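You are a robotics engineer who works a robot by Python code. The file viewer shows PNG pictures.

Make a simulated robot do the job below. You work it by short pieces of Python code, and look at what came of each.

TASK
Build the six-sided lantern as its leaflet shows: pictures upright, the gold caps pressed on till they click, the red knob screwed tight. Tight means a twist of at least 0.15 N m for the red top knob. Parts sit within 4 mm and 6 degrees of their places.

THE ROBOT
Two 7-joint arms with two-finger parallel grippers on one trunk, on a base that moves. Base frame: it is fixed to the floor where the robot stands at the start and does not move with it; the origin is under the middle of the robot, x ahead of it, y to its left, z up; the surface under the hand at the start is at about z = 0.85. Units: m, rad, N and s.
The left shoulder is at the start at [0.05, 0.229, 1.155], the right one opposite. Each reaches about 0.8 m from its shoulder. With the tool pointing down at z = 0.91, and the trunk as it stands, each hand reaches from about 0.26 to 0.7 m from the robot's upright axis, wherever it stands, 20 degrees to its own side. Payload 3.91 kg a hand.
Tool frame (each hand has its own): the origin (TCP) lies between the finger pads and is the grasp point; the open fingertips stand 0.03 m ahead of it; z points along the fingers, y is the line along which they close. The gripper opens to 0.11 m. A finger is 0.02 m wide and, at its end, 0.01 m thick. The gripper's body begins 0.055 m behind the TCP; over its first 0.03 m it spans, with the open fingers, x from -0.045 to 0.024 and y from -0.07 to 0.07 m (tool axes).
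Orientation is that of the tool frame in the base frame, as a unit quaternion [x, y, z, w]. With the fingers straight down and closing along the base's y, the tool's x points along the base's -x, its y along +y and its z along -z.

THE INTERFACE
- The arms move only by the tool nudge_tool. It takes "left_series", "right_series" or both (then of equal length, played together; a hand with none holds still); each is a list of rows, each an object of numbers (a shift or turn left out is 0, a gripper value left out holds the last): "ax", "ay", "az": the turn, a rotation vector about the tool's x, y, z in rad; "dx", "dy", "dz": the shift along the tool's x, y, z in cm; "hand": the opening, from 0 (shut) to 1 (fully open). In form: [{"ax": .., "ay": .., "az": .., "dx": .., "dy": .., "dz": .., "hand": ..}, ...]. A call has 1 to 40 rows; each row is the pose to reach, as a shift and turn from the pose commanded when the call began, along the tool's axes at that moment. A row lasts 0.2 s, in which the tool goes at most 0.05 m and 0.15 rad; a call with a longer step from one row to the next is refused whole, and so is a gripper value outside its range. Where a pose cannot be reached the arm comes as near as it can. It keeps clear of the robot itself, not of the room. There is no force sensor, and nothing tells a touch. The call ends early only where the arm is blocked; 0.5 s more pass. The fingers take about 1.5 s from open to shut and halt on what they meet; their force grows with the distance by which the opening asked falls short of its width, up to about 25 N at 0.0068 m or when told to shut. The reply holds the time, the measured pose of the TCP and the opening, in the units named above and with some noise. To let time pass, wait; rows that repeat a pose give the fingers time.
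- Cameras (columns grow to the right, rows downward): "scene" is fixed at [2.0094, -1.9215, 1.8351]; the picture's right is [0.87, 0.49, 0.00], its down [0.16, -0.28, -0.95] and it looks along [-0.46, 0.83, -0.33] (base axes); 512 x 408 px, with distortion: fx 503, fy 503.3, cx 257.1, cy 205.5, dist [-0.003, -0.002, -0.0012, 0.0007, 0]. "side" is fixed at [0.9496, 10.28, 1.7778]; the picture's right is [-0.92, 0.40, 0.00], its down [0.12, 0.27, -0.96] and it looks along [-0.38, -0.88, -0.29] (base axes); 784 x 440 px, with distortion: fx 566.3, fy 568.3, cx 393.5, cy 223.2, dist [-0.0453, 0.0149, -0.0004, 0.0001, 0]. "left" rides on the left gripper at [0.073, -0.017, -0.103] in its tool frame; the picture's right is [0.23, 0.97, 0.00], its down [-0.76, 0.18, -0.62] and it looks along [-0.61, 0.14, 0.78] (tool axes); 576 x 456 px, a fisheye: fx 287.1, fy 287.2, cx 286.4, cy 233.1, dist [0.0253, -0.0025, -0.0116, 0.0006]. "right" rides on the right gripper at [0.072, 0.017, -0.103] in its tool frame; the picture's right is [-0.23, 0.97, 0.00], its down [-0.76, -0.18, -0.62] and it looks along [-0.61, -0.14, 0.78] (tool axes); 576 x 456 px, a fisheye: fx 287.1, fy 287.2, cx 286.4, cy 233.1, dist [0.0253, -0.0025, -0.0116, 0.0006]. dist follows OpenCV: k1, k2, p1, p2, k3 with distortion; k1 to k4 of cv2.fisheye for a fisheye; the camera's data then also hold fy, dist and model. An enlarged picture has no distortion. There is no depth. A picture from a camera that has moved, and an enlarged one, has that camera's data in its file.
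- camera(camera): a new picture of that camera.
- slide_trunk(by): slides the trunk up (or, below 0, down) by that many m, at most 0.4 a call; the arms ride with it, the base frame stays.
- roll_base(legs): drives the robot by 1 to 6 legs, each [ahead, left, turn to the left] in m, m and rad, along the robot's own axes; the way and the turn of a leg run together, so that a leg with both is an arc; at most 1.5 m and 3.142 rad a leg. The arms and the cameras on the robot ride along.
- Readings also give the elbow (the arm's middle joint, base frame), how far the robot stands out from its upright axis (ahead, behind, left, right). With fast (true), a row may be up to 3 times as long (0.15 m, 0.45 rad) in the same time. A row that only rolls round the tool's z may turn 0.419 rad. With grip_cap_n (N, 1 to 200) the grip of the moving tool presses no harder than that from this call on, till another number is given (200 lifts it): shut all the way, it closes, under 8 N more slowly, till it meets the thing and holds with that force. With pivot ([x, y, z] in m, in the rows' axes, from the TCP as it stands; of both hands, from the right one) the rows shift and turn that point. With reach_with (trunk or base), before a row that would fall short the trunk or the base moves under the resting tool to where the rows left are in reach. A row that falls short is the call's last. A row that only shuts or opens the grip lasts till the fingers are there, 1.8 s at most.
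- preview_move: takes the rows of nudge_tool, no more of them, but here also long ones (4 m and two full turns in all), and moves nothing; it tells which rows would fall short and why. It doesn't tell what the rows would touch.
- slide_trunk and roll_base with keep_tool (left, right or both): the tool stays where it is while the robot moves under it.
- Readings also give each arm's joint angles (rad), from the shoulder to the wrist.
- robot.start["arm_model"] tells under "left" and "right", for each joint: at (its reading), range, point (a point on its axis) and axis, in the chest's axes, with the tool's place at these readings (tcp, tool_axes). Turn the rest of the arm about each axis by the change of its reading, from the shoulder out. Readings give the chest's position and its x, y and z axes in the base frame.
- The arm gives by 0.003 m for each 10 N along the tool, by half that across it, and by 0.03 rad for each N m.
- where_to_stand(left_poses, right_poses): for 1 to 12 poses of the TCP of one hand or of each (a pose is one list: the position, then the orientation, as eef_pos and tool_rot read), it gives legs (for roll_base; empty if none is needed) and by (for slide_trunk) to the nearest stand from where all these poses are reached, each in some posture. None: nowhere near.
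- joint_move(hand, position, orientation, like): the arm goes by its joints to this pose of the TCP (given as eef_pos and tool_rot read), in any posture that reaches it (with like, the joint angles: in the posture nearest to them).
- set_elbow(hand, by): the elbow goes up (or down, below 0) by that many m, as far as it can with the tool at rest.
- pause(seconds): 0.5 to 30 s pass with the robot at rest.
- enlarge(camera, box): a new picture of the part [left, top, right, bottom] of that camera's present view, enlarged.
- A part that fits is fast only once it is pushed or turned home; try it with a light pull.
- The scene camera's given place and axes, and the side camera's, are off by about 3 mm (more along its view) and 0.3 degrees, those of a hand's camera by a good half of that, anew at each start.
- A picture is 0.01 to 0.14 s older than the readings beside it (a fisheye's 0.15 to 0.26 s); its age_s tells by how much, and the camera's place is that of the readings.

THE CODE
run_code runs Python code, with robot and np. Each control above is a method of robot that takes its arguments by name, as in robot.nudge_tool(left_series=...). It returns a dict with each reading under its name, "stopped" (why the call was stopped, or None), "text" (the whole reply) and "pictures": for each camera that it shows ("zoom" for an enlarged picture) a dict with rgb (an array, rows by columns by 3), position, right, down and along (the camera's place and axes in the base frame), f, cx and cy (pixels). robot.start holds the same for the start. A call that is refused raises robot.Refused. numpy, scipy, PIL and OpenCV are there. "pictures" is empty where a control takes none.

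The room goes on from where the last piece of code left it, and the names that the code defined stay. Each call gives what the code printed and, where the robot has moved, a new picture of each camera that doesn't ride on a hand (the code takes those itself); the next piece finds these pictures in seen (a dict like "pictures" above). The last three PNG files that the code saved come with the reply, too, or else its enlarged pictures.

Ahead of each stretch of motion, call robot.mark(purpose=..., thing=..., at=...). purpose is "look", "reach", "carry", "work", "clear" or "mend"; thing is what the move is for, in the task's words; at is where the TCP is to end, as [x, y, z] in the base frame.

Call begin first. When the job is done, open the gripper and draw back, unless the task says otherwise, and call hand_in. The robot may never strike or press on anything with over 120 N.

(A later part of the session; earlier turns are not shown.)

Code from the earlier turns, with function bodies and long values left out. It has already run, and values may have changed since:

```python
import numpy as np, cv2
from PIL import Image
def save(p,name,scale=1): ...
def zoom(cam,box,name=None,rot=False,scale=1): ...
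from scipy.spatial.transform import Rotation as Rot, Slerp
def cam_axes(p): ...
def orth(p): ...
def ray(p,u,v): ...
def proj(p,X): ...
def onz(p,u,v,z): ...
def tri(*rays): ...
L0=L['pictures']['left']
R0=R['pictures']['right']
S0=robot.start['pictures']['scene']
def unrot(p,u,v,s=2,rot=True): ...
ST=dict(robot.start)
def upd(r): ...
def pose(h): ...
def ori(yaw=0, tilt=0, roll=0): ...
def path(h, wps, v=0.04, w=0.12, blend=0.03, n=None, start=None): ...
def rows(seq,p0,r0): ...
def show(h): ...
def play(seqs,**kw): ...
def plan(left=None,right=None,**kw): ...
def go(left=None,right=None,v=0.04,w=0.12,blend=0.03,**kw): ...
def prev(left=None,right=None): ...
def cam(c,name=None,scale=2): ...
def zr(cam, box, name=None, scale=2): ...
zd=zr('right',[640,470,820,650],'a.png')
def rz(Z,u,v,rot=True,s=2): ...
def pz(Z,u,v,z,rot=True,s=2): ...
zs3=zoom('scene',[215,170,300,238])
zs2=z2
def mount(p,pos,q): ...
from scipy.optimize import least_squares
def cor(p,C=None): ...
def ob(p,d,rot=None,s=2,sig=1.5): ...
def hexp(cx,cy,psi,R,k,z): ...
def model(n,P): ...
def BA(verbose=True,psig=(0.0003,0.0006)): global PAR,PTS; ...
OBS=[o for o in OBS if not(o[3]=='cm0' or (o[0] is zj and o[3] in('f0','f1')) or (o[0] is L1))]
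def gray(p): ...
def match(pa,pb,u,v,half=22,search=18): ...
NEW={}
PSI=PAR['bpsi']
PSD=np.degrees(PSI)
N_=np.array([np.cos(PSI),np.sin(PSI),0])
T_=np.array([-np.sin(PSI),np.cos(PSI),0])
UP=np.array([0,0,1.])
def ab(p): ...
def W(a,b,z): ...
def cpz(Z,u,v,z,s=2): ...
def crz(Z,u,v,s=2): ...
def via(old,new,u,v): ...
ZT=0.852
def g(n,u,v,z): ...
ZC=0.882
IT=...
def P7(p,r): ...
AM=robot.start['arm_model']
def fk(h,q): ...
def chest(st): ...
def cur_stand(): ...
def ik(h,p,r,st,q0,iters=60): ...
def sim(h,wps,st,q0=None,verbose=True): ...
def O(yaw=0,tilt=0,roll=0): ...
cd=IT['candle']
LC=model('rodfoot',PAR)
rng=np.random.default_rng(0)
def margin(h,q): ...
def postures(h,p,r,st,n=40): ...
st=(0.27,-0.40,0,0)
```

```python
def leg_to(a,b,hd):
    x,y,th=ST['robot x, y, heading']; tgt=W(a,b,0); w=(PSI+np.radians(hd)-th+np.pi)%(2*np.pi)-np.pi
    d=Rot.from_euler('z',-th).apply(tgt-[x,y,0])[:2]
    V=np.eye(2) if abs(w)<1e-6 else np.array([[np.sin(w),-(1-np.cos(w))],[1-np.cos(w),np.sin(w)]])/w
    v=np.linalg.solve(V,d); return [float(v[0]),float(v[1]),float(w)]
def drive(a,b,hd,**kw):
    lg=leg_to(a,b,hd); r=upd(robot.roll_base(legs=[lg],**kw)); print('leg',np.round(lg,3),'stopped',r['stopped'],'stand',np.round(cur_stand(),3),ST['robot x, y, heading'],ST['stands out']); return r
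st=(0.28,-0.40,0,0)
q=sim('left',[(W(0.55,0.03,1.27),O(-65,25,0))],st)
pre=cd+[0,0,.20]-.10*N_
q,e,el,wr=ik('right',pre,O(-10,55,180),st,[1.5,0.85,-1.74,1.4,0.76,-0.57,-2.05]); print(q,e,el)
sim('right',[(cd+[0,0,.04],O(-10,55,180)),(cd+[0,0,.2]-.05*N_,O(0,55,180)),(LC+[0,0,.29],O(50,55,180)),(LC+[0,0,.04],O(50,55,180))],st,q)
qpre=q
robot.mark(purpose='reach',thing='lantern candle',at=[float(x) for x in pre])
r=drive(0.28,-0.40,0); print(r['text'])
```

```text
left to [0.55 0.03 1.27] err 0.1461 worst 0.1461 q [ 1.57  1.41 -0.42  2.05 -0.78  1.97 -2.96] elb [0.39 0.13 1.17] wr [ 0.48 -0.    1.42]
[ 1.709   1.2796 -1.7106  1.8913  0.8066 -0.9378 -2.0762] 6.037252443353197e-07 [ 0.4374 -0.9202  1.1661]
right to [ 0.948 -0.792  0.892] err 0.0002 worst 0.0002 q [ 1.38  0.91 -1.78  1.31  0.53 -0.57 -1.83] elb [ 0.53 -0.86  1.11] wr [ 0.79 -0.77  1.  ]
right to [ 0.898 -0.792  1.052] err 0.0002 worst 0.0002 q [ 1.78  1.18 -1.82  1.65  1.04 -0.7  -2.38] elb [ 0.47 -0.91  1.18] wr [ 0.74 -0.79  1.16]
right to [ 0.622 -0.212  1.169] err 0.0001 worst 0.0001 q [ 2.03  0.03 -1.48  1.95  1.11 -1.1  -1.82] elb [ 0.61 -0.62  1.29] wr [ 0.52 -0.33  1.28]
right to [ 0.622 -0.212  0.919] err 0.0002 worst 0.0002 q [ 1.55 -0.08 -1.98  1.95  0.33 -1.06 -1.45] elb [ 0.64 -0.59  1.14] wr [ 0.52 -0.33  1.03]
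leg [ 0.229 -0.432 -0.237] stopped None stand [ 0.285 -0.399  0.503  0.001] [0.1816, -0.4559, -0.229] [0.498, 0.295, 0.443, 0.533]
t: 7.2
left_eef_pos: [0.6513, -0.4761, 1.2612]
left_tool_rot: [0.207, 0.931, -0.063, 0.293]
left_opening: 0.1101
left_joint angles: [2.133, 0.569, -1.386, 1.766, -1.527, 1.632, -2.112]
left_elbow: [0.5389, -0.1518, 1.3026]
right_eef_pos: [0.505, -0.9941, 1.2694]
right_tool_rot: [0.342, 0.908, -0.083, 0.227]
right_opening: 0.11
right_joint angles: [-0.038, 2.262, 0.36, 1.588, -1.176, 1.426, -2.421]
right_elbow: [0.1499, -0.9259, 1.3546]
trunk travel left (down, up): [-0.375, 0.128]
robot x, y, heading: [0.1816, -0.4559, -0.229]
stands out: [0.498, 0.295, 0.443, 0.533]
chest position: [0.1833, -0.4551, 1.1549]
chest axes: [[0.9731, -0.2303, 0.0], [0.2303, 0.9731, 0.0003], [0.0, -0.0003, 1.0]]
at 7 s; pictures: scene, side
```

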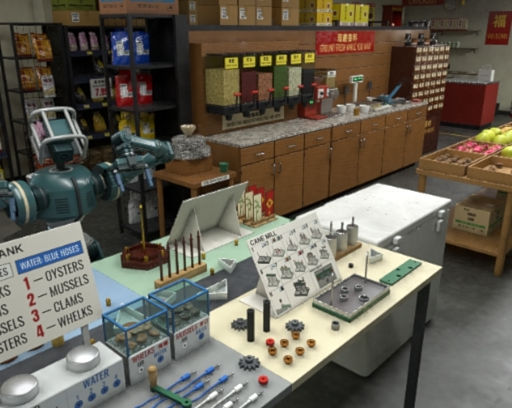

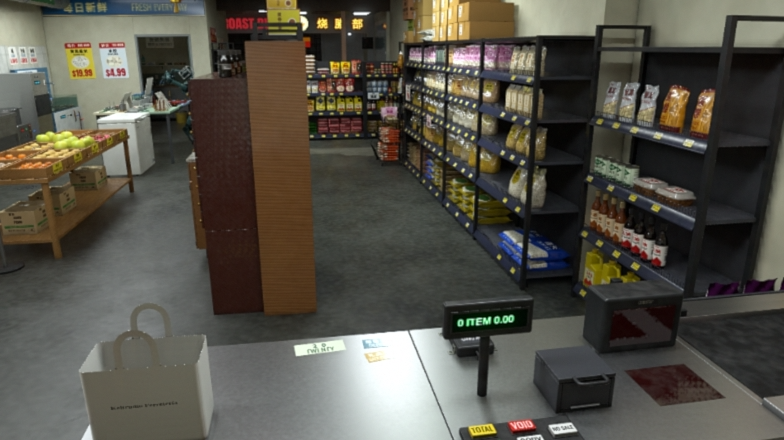

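```python
def settle(s=0.5): return upd(robot.pause(seconds=s))
def cam(c,name=None,scale=2):
    p=robot.camera(camera=c)['pictures'][c]; p['cam']=c; CUR[c]=p
    if name: save({'rgb':np.asarray(p['rgb'])[::-1,::-1] if c in('left','right') else p['rgb']},name,scale)
    return p
CUR={}
def zat(c,X,half=48):
    # enlarged picture round a 3D point
    u,v=proj(cor(CUR[c]),X); Hh,Ww=CUR[c]['rgb'].shape[:2]
    l=int(np.clip(round(u-half),0,Ww-2*half)); t=int(np.clip(round(v-half),0,Hh-2*half))
    Z=robot.enlarge(camera=c,box=[l,t,l+2*half,t+2*half])['pictures']['zoom']; Z['cam']=c; return Z
def draw(Z,name,pts=None,curves=None,s=2,rot=None):
    if rot is None: rot=Z['cam']!='scene'
    a=np.asarray(Z['rgb']).astype(np.uint8); h,w=a.shape[:2]
    if rot: a=a[::-1,::-1]
    a=cv2.resize(np.ascontiguousarray(a),None,fx=s,fy=s,interpolation=cv2.INTER_CUBIC); q=cor(Z)
    def px(X):
        uv=np.atleast_2d(proj(q,X)).copy()
        if rot: uv=np.array([w-1,h-1])-uv
        return (uv+.5)*s-.5
    for k,X in (pts or {}).items():
        if (X-q['position'])@q['along']<0: continue
        u,v=px(X)[0]
        if -50<u<w*s+50 and -50<v<h*s+50:
            cv2.drawMarker(a,(int(round(u)),int(round(v))),(255,0,255),cv2.MARKER_CROSS,9,1); cv2.putText(a,k,(int(u)+6,int(v)-6),0,.45,(255,0,255),1)
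    for C in curves or []:
        for u,v in px(C):
            if 0<=u<w*s and 0<=v<h*s: cv2.circle(a,(int(round(u*16)),int(round(v*16))),14,(0,255,255),-1,cv2.LINE_AA,4)
    if name: Image.fromarray(a).save(name)
    return a
settle()
L2=cam('left'); R2=cam('right')
known={**PTS,**{n:model(n,PAR) for n in ['rodtop','fc']+['s%d'%k for k in range(6)]+['f%d'%k for k in range(6)]},'knob':IT['knob'],'c5':IT['c5'],'c2':IT['c2']}
draw(L2,'a.png',known); draw(R2,'b.png',known)
```

```text
at 8 s; pictures: scene, side, a.png, b.png
```

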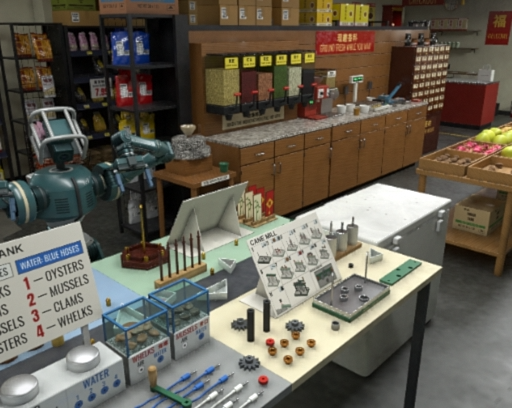

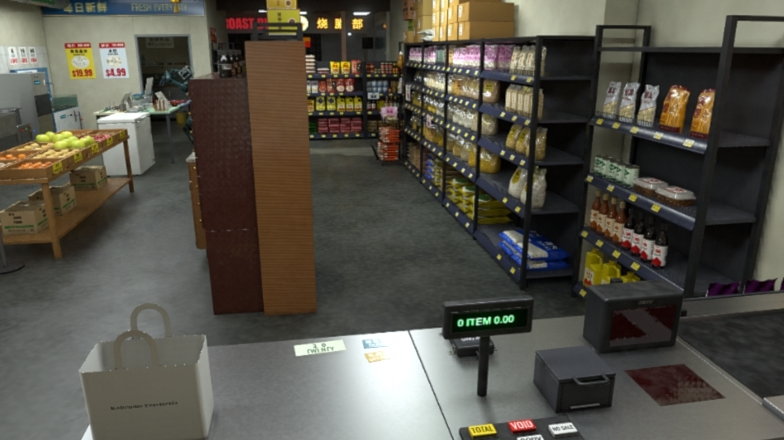

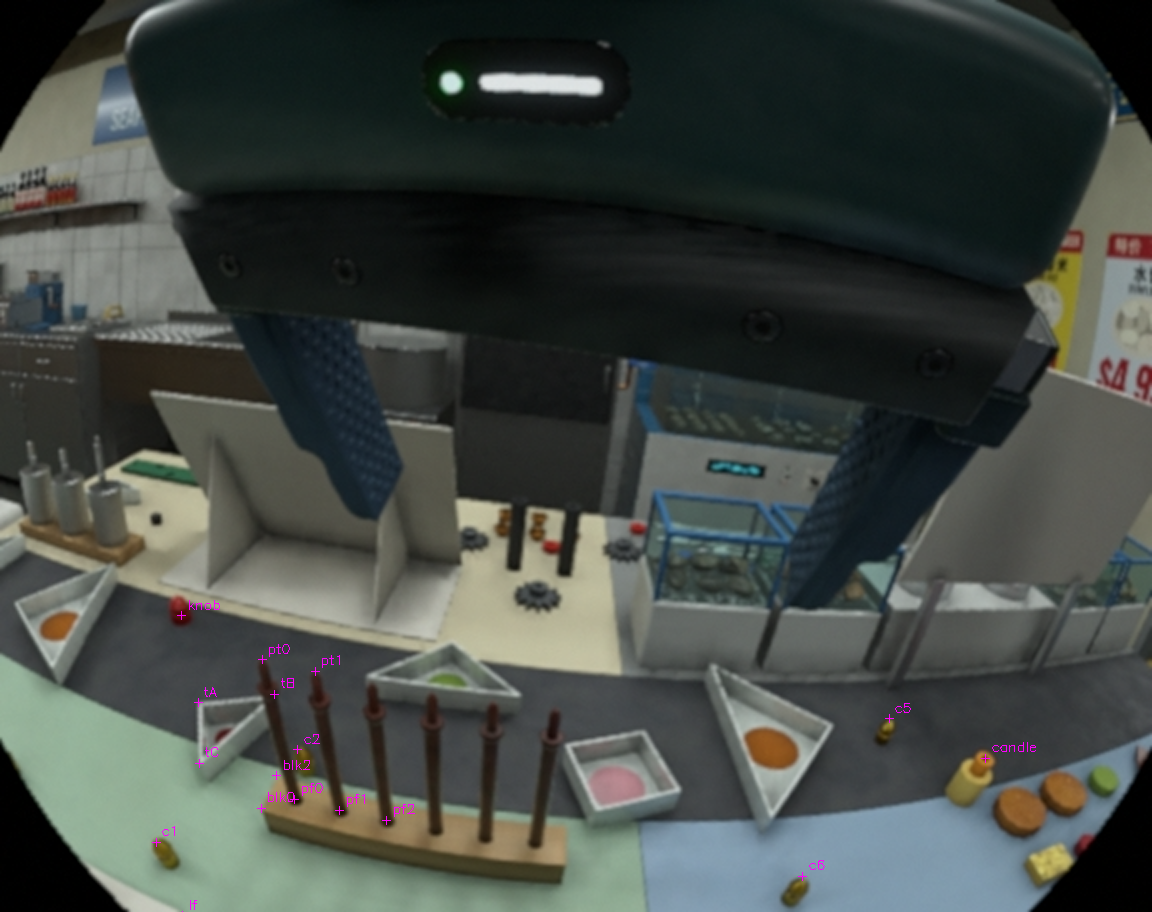

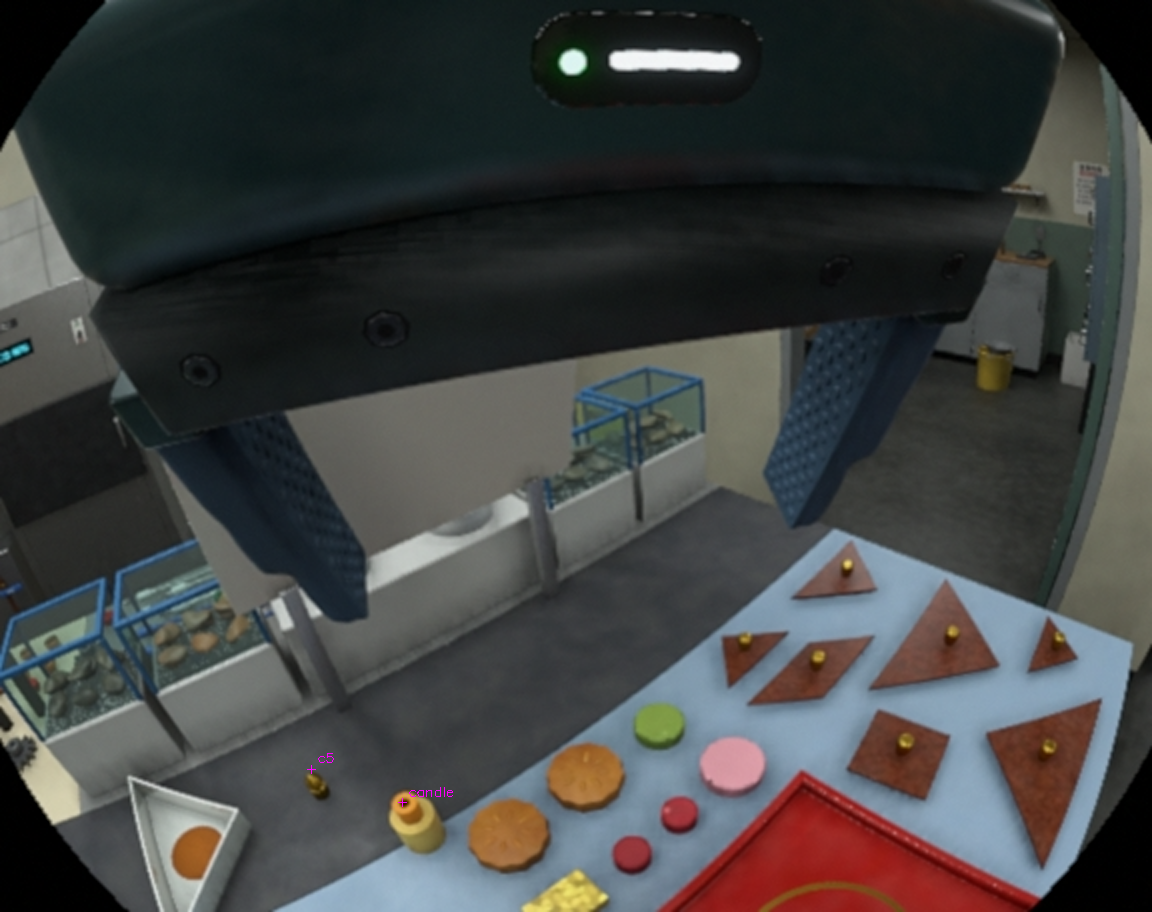

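```python
def sheet(name,ims,cols=2):
    ims=[cv2.resize(a,(576,576),interpolation=cv2.INTER_AREA) if a.shape[:2]!=(576,576) else a for a in ims]
    while len(ims)%cols: ims.append(np.zeros_like(ims[0]))
    Image.fromarray(np.vstack([np.hstack(ims[i:i+cols]) for i in range(0,len(ims),cols)])).save(name)
y1=zat('right',(PTS['candle']+IT['c5'])/2-[0,0,.01],48); y2=zat('left',(PTS['candle']+IT['c5'])/2,48); y3=zat('left',(PTS['pf2']+PTS['pt1'])/2-0.03*T_,90)
draw(y1,'a.png'); draw(y2,'b.png'); draw(y3,'c.png')
y4=zat('left',IT['knob'],48); y5=zat('left',IT['c1'],48); y6=zat('left',IT['c6'],48)
```

```text
at 8 s; pictures: a.png, b.png, c.png
```

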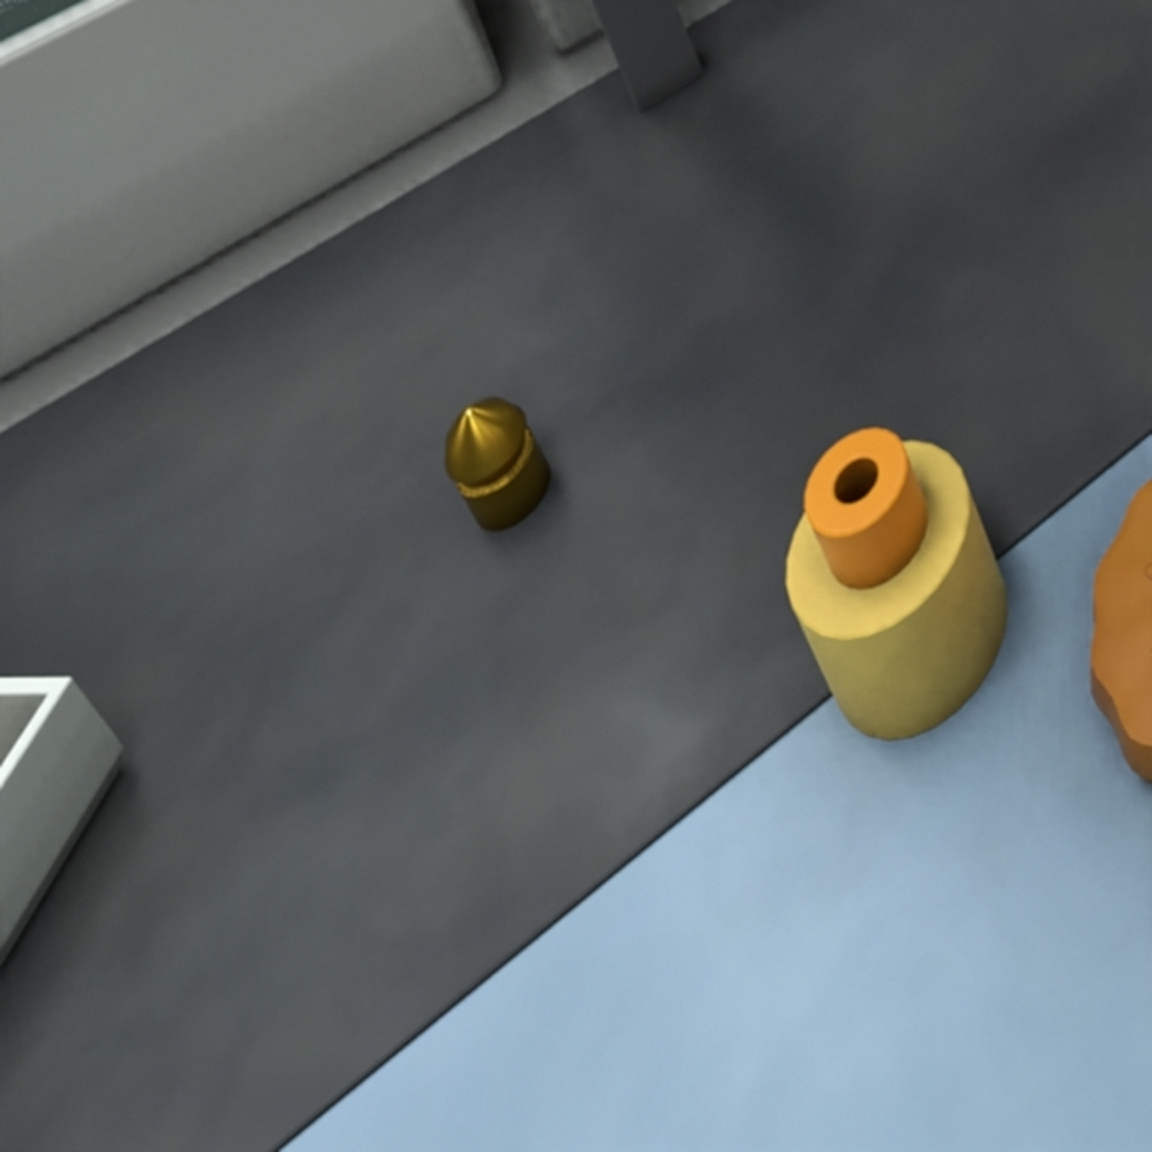

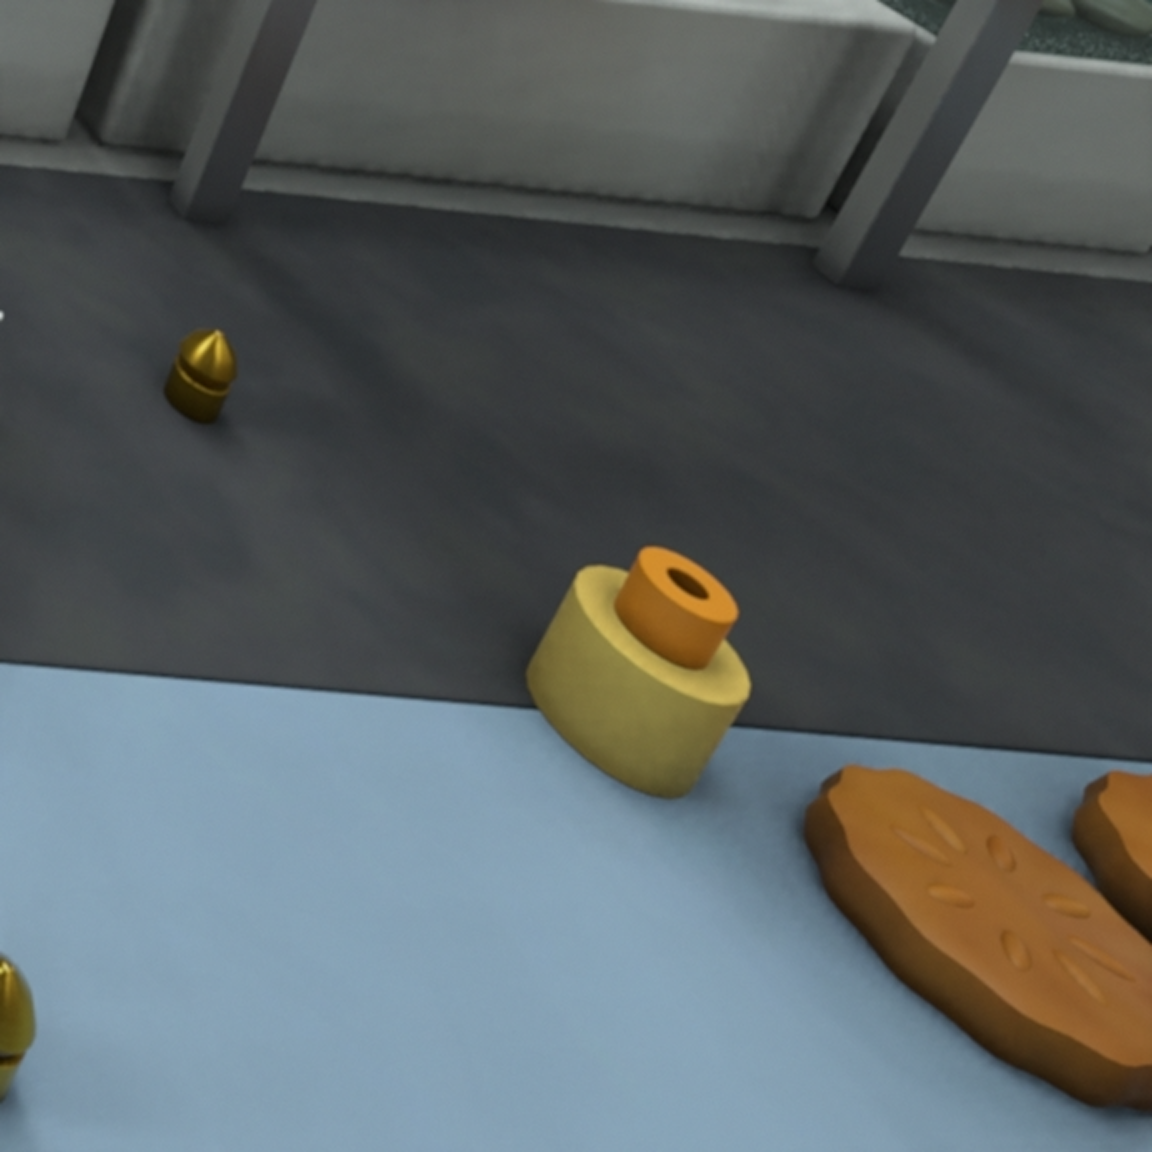

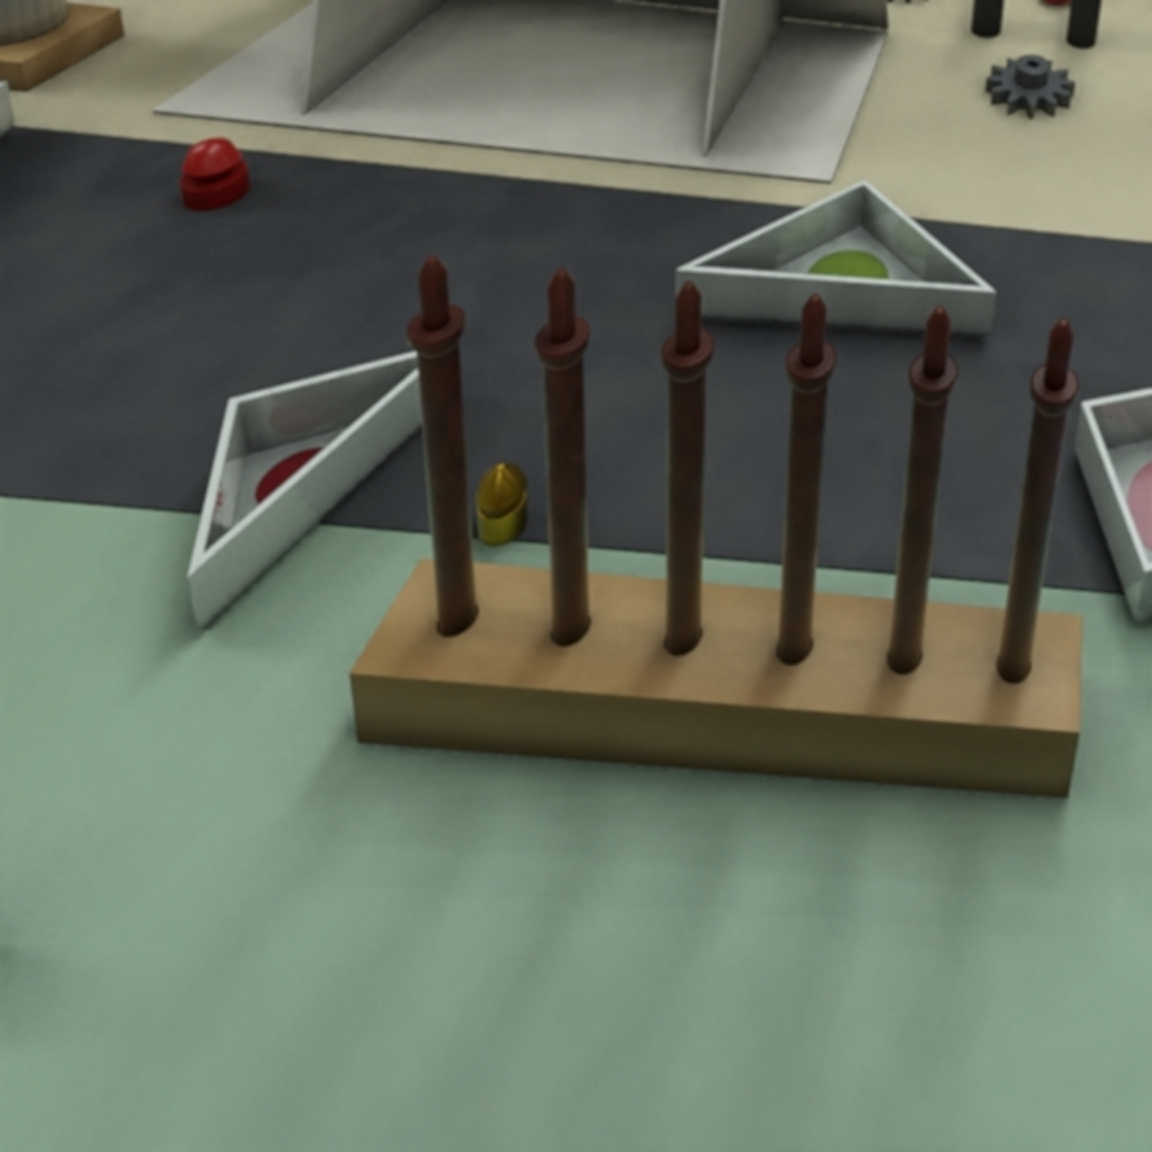

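```python
ob(y1,dict(candle=(856,480),c5=(470,410),sg0=(640,112)))
ob(y2,dict(candle=(688,583),c5=(218,332),sg0=(184,219)))
ob(y3,dict(pt0=(433,260),pt1=(561,271),pt2=(689,285),pt3=(815,298),pt4=(939,310),pt5=(1064,322),pf0=(457,617),pf1=(571,627),pf2=(684,637),blk0=(352,674),blk1=(358,741),blk2=(421,560),blk3=(1068,793),c2=(501,465),tA=(230,398),tC=(189,576)))
ob(zs2,dict(pt2=(316,144),pt3=(245,170),pt4=(173,197),c2=(576,432)))
u,v=via(zd,NEW['zd'],277,171); OBS.append((NEW['zd'],u,v,'c5',1))
BA()
for k,v in PTS.items(): print(k,v,ab(v))
from scipy.ndimage import map_coordinates, gaussian_filter
def circ(c,r,ax=UP,a0=0,a1=360,n=48,ref=None):
    ax=np.array(ax,float)/np.linalg.norm(ax); e1=np.array([1.,0,0]) if ref is None else np.array(ref,float); e1=e1-ax*(e1@ax); e1/=np.linalg.norm(e1); e2=np.cross(ax,e1)
    t=np.radians(np.linspace(a0,a1,n)); return np.array(c)+r*(np.outer(np.cos(t),e1)+np.outer(np.sin(t),e2))
def seg(a,b,n=16): return np.array(a)+np.outer(np.linspace(0,1,n),np.array(b)-np.array(a))
def sil(c0,c1,r,eye,n=16):
    c0=np.array(c0);c1=np.array(c1); ax=(c1-c0)/np.linalg.norm(c1-c0); d=eye-c0; d=d-ax*(d@ax); D=np.linalg.norm(d); d/=D; s=np.cross(ax,d); co=r/D; si=np.sqrt(1-co*co)
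    return [seg(c0+r*(co*d+k*si*s),c1+r*(co*d+k*si*s),n) for k in(1,-1)]
def efit(pics,fn,x0,ranges=(10,6,3,3),prior=None,minstr=2.0,verbose=True,pol=None):
    x=np.array(x0,float); Q=[cor(p) for p in pics]
    IM=[gaussian_filter(np.asarray(p['rgb']).astype(float),(0.8,0.8,0)) for p in pics]
    def uvn(q,x):
        U=[];Nn=[]
        for C in fn(x,q['position']):
            uv=proj(q,C); t=np.gradient(uv,axis=0); t/=np.linalg.norm(t,axis=1)[:,None]+1e-12; U.append(uv); Nn.append(np.stack([-t[:,1],t[:,0]],1))
        return np.vstack(U),np.vstack(Nn)
    for rg in ranges:
        M=[]
        for q,im in zip(Q,IM):
            uv,nn=uvn(q,x); s=np.arange(-rg-1,rg+1.01,0.5); Pp=uv[:,None,:]+s[None,:,None]*nn[:,None,:]
            pr=np.stack([map_coordinates(im[...,c],[Pp[...,1],Pp[...,0]],order=1,mode='nearest') for c in range(3)],-1)
            G=np.linalg.norm(pr[:,2:]-pr[:,:-2],axis=2); ss=s[1:-1]; Gw=G*np.exp(-0.5*(ss/(rg*0.9))**2)
            j=np.clip(Gw.argmax(1),1,len(ss)-2); i=np.arange(len(uv)); a,b,c=G[i,j-1],G[i,j],G[i,j+1]
            off=ss[j]+0.5*np.clip(0.5*(a-c)/np.minimum(a-2*b+c,-1e-9),-1,1)
            ok=(b>minstr)&(uv[:,0]>2)&(uv[:,1]>2)&(uv[:,0]<im.shape[1]-3)&(uv[:,1]<im.shape[0]-3)
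            M.append((uv+off[:,None]*nn,nn,ok))
        def res(x):
            o=[(((uvn(q,x)[0]-m[0])*m[1]).sum(1))[m[2]] for q,m in zip(Q,M)]
            if prior is not None: o.append((x-np.array(x0))/np.array(prior))
            return np.concatenate(o)
        s=least_squares(res,x,loss='cauchy',f_scale=max(0.5,rg/5),x_scale=1e-3); x=s.x
    if verbose: print('efit',x,'n',len(s.fun),'med %.2f in %.2f'%(np.median(np.abs(s.fun)),np.mean(np.abs(s.fun)<1)))
    return x
def candle_c(c,ax,eye,D):
    rb,hb,rn,hn,rh=D; e=eye-c
    return [circ(c,rh,ax),circ(c,rn,ax),circ(c-ax*hn,rb,ax,-130,130,ref=e),circ(c-ax*(hn+hb),rb,ax,-75,75,30,ref=e)]+sil(c-ax*(hn+.002),c-ax*(hn+hb-.002),rb,eye)+sil(c-ax*.002,c-ax*(hn-.003),rn,eye,8)
fn=lambda x,eye: candle_c(x[:3],UP,eye,x[3:])
x=efit([y1,y2,NEW['zd']],fn,np.r_[PTS['candle'],.020,.042,.011,.02,.0045],ranges=(14,10,6,3,3)); CD=x[3:]; CP=x[:3]; print('bottom',x[2]-x[4]-x[6])
fr=lambda x,eye: sil([x[0],x[1],.90],[x[0],x[1],1.09],x[2],eye,30)
xr=efit([NEW['zh'],NEW['zj']],fr,[PAR['bx'],PAR['by'],.004])
sheet('a.png',[draw(p,None,curves=fn(x,cor(p)['position']),s=1) for p in(y1,y2)]+[draw(NEW['zh'],None,curves=fr(xr,cor(NEW['zh'])['position']),s=1),draw(y4,None,s=1)])
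```

```text
rms 0.5729526554149109
{'bx': (0.5544, 0.001), 'by': (-0.3527, 0.0012), 'bpsi': (-0.2378, 0.0013), 'Rs': (0.0851, 0.0002), 'zs': (0.8995, 0.0013), 'zfl': (0.8795, 0.0013), 'ztop': (1.1123, 0.0012), 'Rb': (0.1112, 0.0002), 'Rl': (0.1212, 0.0002), 'zl': (0.8613, 0.0014), 'fx': (0.4563, 0.0009), 'fy': (-0.7084, 0.0013), 'fpsi': (0.4531, 0.0018), 'zf': (0.8634, 0.0015)}
left [ 0.2462  0.4828 -2.2444 -2.3917  2.4316 -0.6314] sd [1.2 1.2 1.1 1.8 1.3 0.9]
right [-1.5732  0.0694  1.6485 -1.1936  3.4994  0.7275] sd [1.1 0.9 1.1 1.3 1.2 1.1]
scene [ 0.2101  0.4878 -0.92   -3.7621  0.0932 -1.3273] sd [2.6 2.6 3.8 1.2 1.2 1.8]
bad []
view rms [0.1014 0.0292 0.068  0.0626 0.2521 0.2557]
blk0 [ 0.8322 -0.3023  0.8831] [ 0.8799 -0.0978  0.8831]
blk1 [ 0.8295 -0.3031  0.8523] [ 0.8776 -0.0992  0.8523]
blk2 [ 0.8691 -0.3113  0.8846] [ 0.918  -0.0979  0.8846]
blk3 [ 0.7738 -0.5456  0.8485] [ 0.8805 -0.348   0.8485]
c1 [ 0.7821 -0.2171  0.8823] [ 0.8112 -0.0268  0.8823]
c2 [ 0.9067 -0.3289  0.8839] [ 0.9587 -0.1061  0.8839]
c5 [ 0.8504 -0.9509  0.8869] [ 1.0504 -0.7239  0.8869]
c6 [ 0.7106 -0.737   0.8775] [ 0.8642 -0.5489  0.8775]
candle [ 0.7332 -0.9912  0.9137] [ 0.946  -0.7906  0.9137]
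g1L [0.7397 0.3191 1.023 ] [0.6437 0.4843 1.023 ]
g1R [0.7248 0.2571 1.0235] [0.6438 0.4206 1.0235]
g2L [0.7979 0.3045 1.0232] [0.7038 0.4839 1.0232]
g2R [0.7832 0.2435 1.0241] [0.7038 0.4211 1.0241]
lf [ 0.7299 -0.2409  0.8555] [ 0.7662 -0.0622  0.8555]
pf0 [ 0.8437 -0.3308  0.8859] [ 0.8978 -0.1227  0.8859]
pf1 [ 0.8344 -0.3698  0.8855] [ 0.8981 -0.1629  0.8855]
pf2 [ 0.825  -0.4091  0.8854] [ 0.8981 -0.2032  0.8854]
pt0 [ 0.8438 -0.3315  1.0417] [ 0.8982 -0.1234  1.0417]
pt1 [ 0.8348 -0.3701  1.042 ] [ 0.8985 -0.163   1.042 ]
pt2 [ 0.8254 -0.4089  1.0418] [ 0.8985 -0.203   1.0418]
pt3 [ 0.8158 -0.4478  1.0416] [ 0.8983 -0.2431  1.0416]
pt4 [ 0.8066 -0.4866  1.0414] [ 0.8986 -0.283   1.0414]
pt5 [ 0.7967 -0.526   1.0419] [ 0.8982 -0.3235  1.0419]
r0L [0.7022 0.421  1.0227] [0.5832 0.5746 1.0227]
r0R [0.6879 0.3589 1.0236] [0.584  0.5108 1.0236]
r1L [0.7611 0.4065 1.0232] [0.6439 0.5743 1.0232]
r1R [0.7467 0.3449 1.023 ] [0.6444 0.5111 1.023 ]
r2L [0.8292 0.3896 1.0234] [0.7141 0.574  1.0234]
r2R [0.8141 0.328  1.0235] [0.7139 0.5105 1.0235]
sg0 [ 0.9271 -1.0279  0.8558] [ 1.1431 -0.7806  0.8558]
tA [ 0.9542 -0.2133  0.8838] [0.9776 0.0175 0.8838]
tB [ 0.9756 -0.292   0.8847] [ 1.0169 -0.054   0.8847]
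tC [ 0.875  -0.2357  0.8836] [ 0.9059 -0.023   0.8836]
efit [ 0.7336 -0.9911  0.9132  0.0199  0.0394  0.011   0.0202  0.0046] n 666 med 0.31 in 0.90
bottom 0.8536489587512907
efit [ 0.554  -0.3525  0.0039] n 120 med 0.17 in 0.98
at 8 s; pictures: a.png
```

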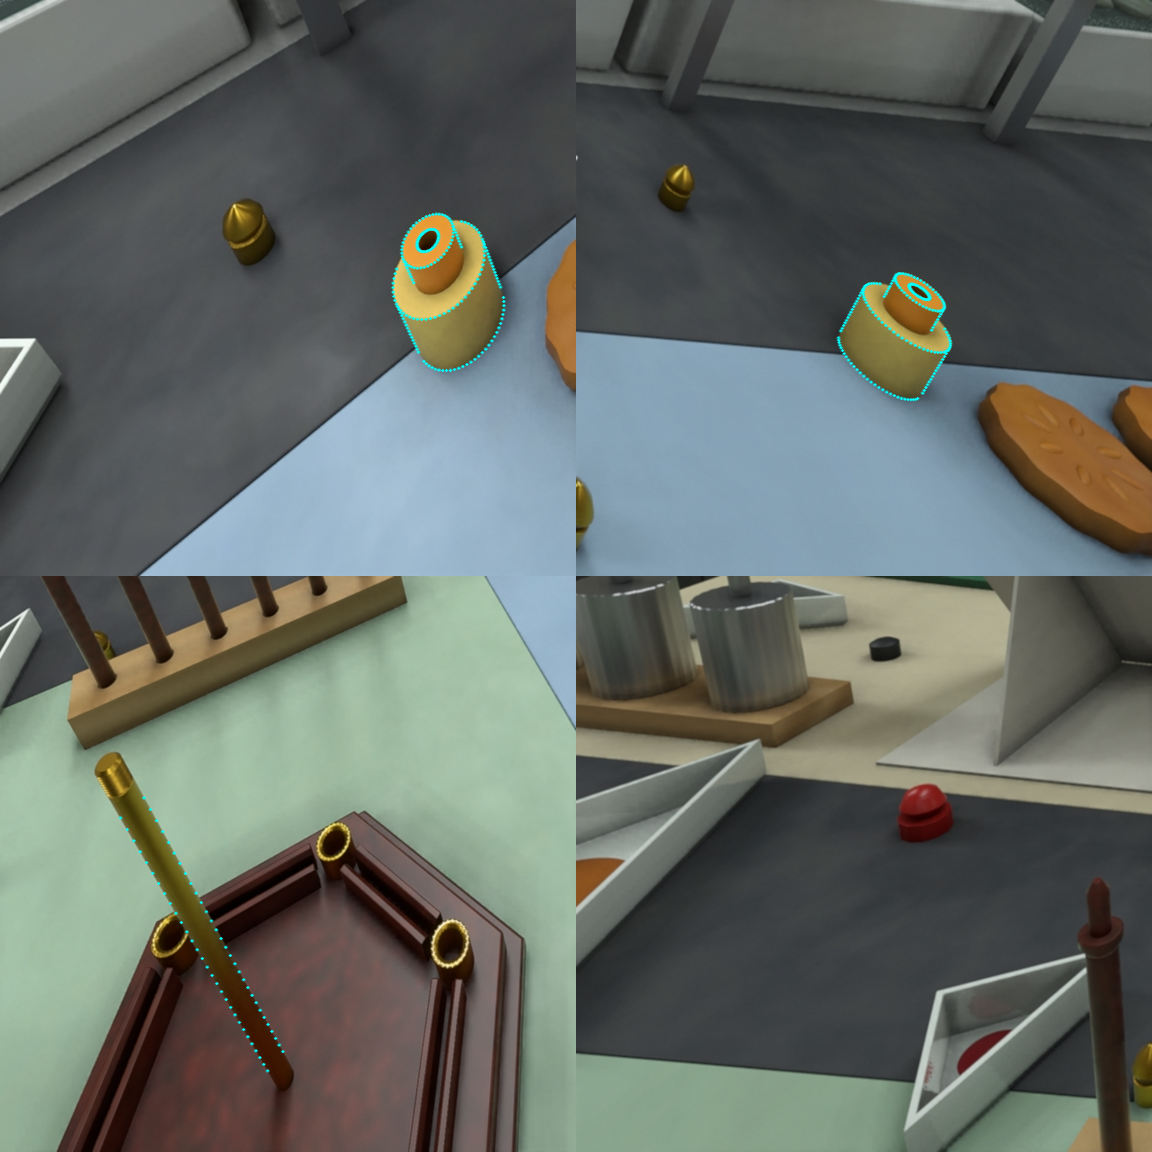

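```python
MS={'left':[],'right':[]}
def addmount(h,p=None,src=None):
    p=p or CUR[h]; src=src or ST; t,A=mount(p,src[h+'_eef_pos'],src[h+'_tool_rot']); MS[h].append((t,A))
addmount('left',L0,robot.start); addmount('right',R0,robot.start); addmount('left'); addmount('right')
def MT(h):
    o='left' if h=='right' else 'right'; F=np.diag([1,-1,1.]); G=np.diag([-1,1,1.])
    ts=[t for t,A in MS[h]]+[F@t for t,A in MS[o]]; As=[A for t,A in MS[h]]+[G@A@F for t,A in MS[o]]
    U,S,Vt=np.linalg.svd(np.mean(As,0)); return np.mean(ts,0),U@Vt
def toolc(p):
    t,A=MT(p['cam']); Rm=Rot.from_matrix(orth(p).T@A); return np.array(p['position'])-Rm.apply(t),Rm
print(MT('right')); print([t for t,A in MS['right']],[t for t,A in MS['left']])
st=cur_stand()
lw=[(W(0.58,0.02,1.27),O(-15,12,0))]; sim('left',lw,st); prev(lw)
Rg=O(-10,55,180); zg_=Rg.apply([0,0,1.]); cg=np.r_[CP[:2],0.853+0.029]-0.013*zg_
pre=cg-0.07*zg_+[0,0,0.07]; print(ab(pre),ab(cg))
q,e,el,wr=ik('right',pre,Rg,st,[1.6,0.9,-1.9,1.5,0.76,-0.57,-2.05]); print(q,e,el); qpre=q
sim('right',[(cg,Rg)],st,q)
```

```text
(array([ 0.0732,  0.0169, -0.1025]), array([[-0.2275,  0.9738, -0.0007],
       [-0.761 , -0.1782, -0.6238],
       [-0.6076, -0.1413,  0.7816]]))
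[array([ 0.0734,  0.0171, -0.1035]), array([ 0.0712,  0.0177, -0.1015])] [array([ 0.0731, -0.0165, -0.1019]), array([ 0.075 , -0.0164, -0.103 ])]
left to [0.58 0.02 1.27] err 0.0455 worst 0.0455 q [ 2.93  1.29 -2.14  1.78 -1.11  1.97 -2.88] elb [0.36 0.12 1.25] wr [0.57 0.02 1.44]
left hand would fall short: row 1 (row 1: joint 1, 6 at its end (1 is at the shoulder); short by 0.039 m and 0.035 rad; another posture of the arm reaches the last pose; with reach_with the robot looks for a place from which the rows are in reach)
[ 0.8795 -0.7787  0.9996] [ 0.936  -0.7886  0.8895]
[ 1.6813  1.1842 -1.8549  1.7994  0.664  -0.8348 -1.9059] 2.605710837724686e-06 [ 0.4744 -0.9062  1.1642]
right to [ 0.936 -0.789  0.889] err 0.0001 worst 0.0001 q [ 1.43  0.96 -1.88  1.41  0.46 -0.59 -1.71] elb [ 0.53 -0.87  1.12] wr [ 0.78 -0.76  1.  ]
at 8 s; pictures: scene, side
```

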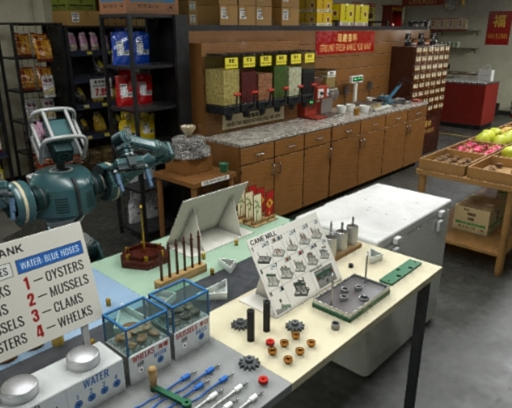

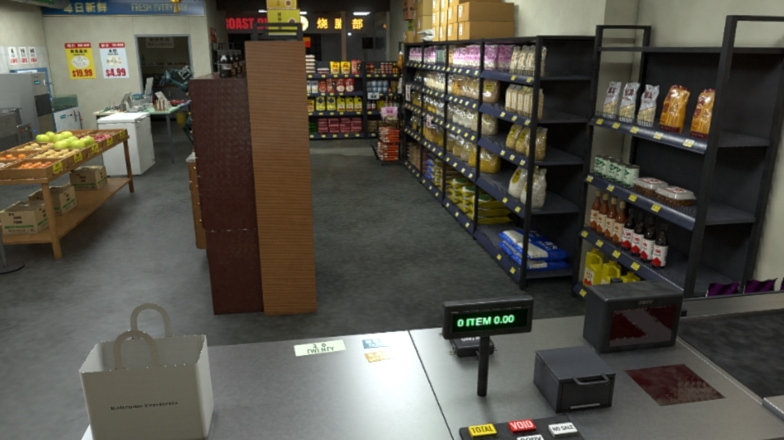

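```python
lw=[(W(0.62,0.04,1.235),O(0,28,0))]; sim('left',lw,st); r=prev(lw)
if 'every row' in r['text']:
    robot.mark(purpose='clear',thing='left hand out of the way of the lantern',at=[float(x) for x in lw[0][0]])
    go(lw)
    robot.mark(purpose='reach',thing='lantern candle',at=[float(x) for x in pre])
    r=upd(robot.joint_move(hand='right',position=[float(x) for x in pre],orientation=[float(x) for x in Rg.as_quat()],like=[float(x) for x in qpre])); print(r['stopped']); show('right')
    settle(); cam('left'); cam('right'); addmount('left'); addmount('right')
    known={**PTS,**{n:model(n,PAR) for n in ['rodtop','fc']+['s%d'%k for k in range(6)]+['f%d'%k for k in range(6)]}}
    draw(CUR['left'],'a.png',known); draw(CUR['right'],'b.png',known)
    print(MS['right'][-1][0],MS['left'][-1][0])
```

```text
left to [0.62  0.04  1.235] err 0.0002 worst 0.0002 q [ 2.19  1.52 -1.28  1.93 -1.41  1.95 -2.71] elb [0.36 0.14 1.18] wr [0.53 0.04 1.4 ]
every row is in reach
left p [ 0.6127 -0.1045  1.2336] z [ 0.457  -0.1146 -0.8821] y [ 0.2417  0.9704 -0.0009] open 0.1101 q [ 2.11  1.54 -1.21  1.93 -1.41  1.95 -2.72] elb [0.38 0.05 1.18]
None
right p [ 0.6702 -0.9645  0.9995] z [ 0.7521 -0.3289 -0.5711] y [-0.3978 -0.9175  0.0045] open 0.11 q [ 1.62  1.18 -1.78  1.79  0.65 -0.85 -1.93] elb [ 0.24 -0.99  1.16]
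[ 0.0724  0.017  -0.1014] [ 0.075  -0.0162 -0.1037]
at 15 s; pictures: scene, side, a.png, b.png
```

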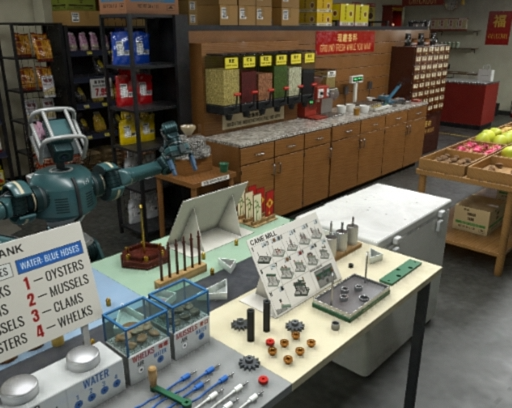

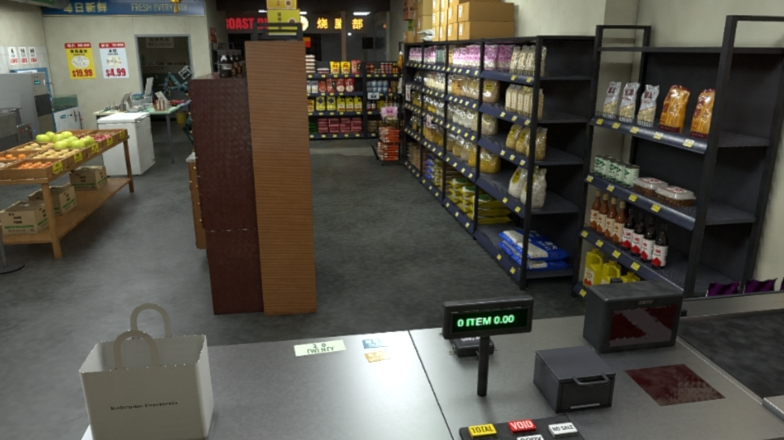

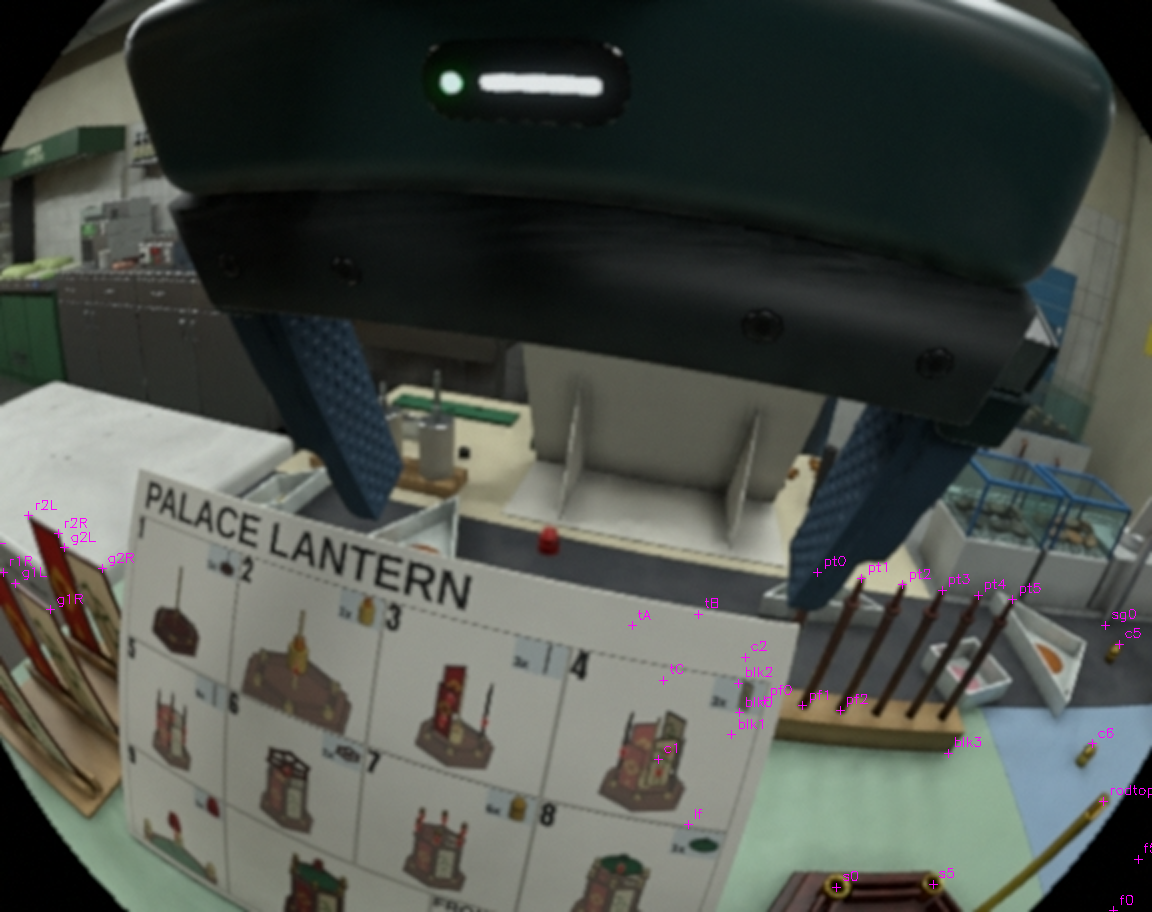

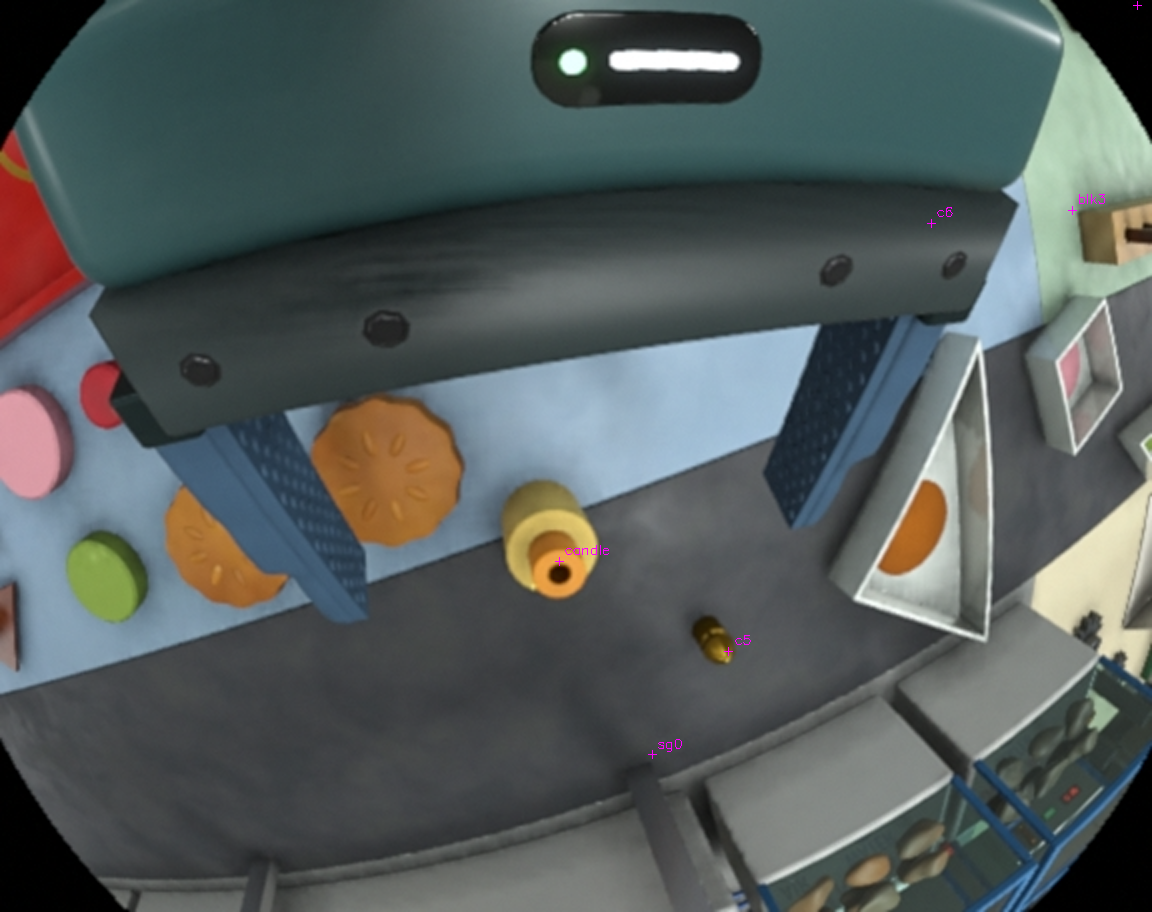

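```python
print(CUR['right']['position'],CUR['right']['along'],CUR['right']['age_s'],toolc(CUR['right'])[0],pose('right')[0],pre)
print((Rg.inv()*toolc(CUR['right'])[1]).as_rotvec(),(Rg.inv()*pose('right')[1]).as_rotvec())
w1=zat('right',(PTS['candle']+PTS['c5'])/2,85); draw(w1,'a.png',known)
w2=zat('right',PTS['blk3'],60); 
w3=zat('left',model('rodtop',PAR),48); w4=zat('left',PTS['pt3']-[0,0,.05],70); w5=zat('left',PTS['g2L'],60)
draw(w4,'b.png',known)
sheet('c.png',[draw(p,None,known,s=1) for p in(w2,w3,w5)]+[draw(zat('left',model('s0',PAR),60),None,known,s=1)])
```

```text
[ 0.6254 -0.9633  1.1173] [ 0.328   0.0112 -0.9446] 0.235 [ 0.671  -0.9648  0.9986] [ 0.6704 -0.9646  0.9999] [ 0.6713 -0.9639  0.9996]
[ 0.0035  0.0051 -0.004 ] [ 0.0018  0.0027 -0.0046]
at 15 s; pictures: a.png, b.png, c.png
```

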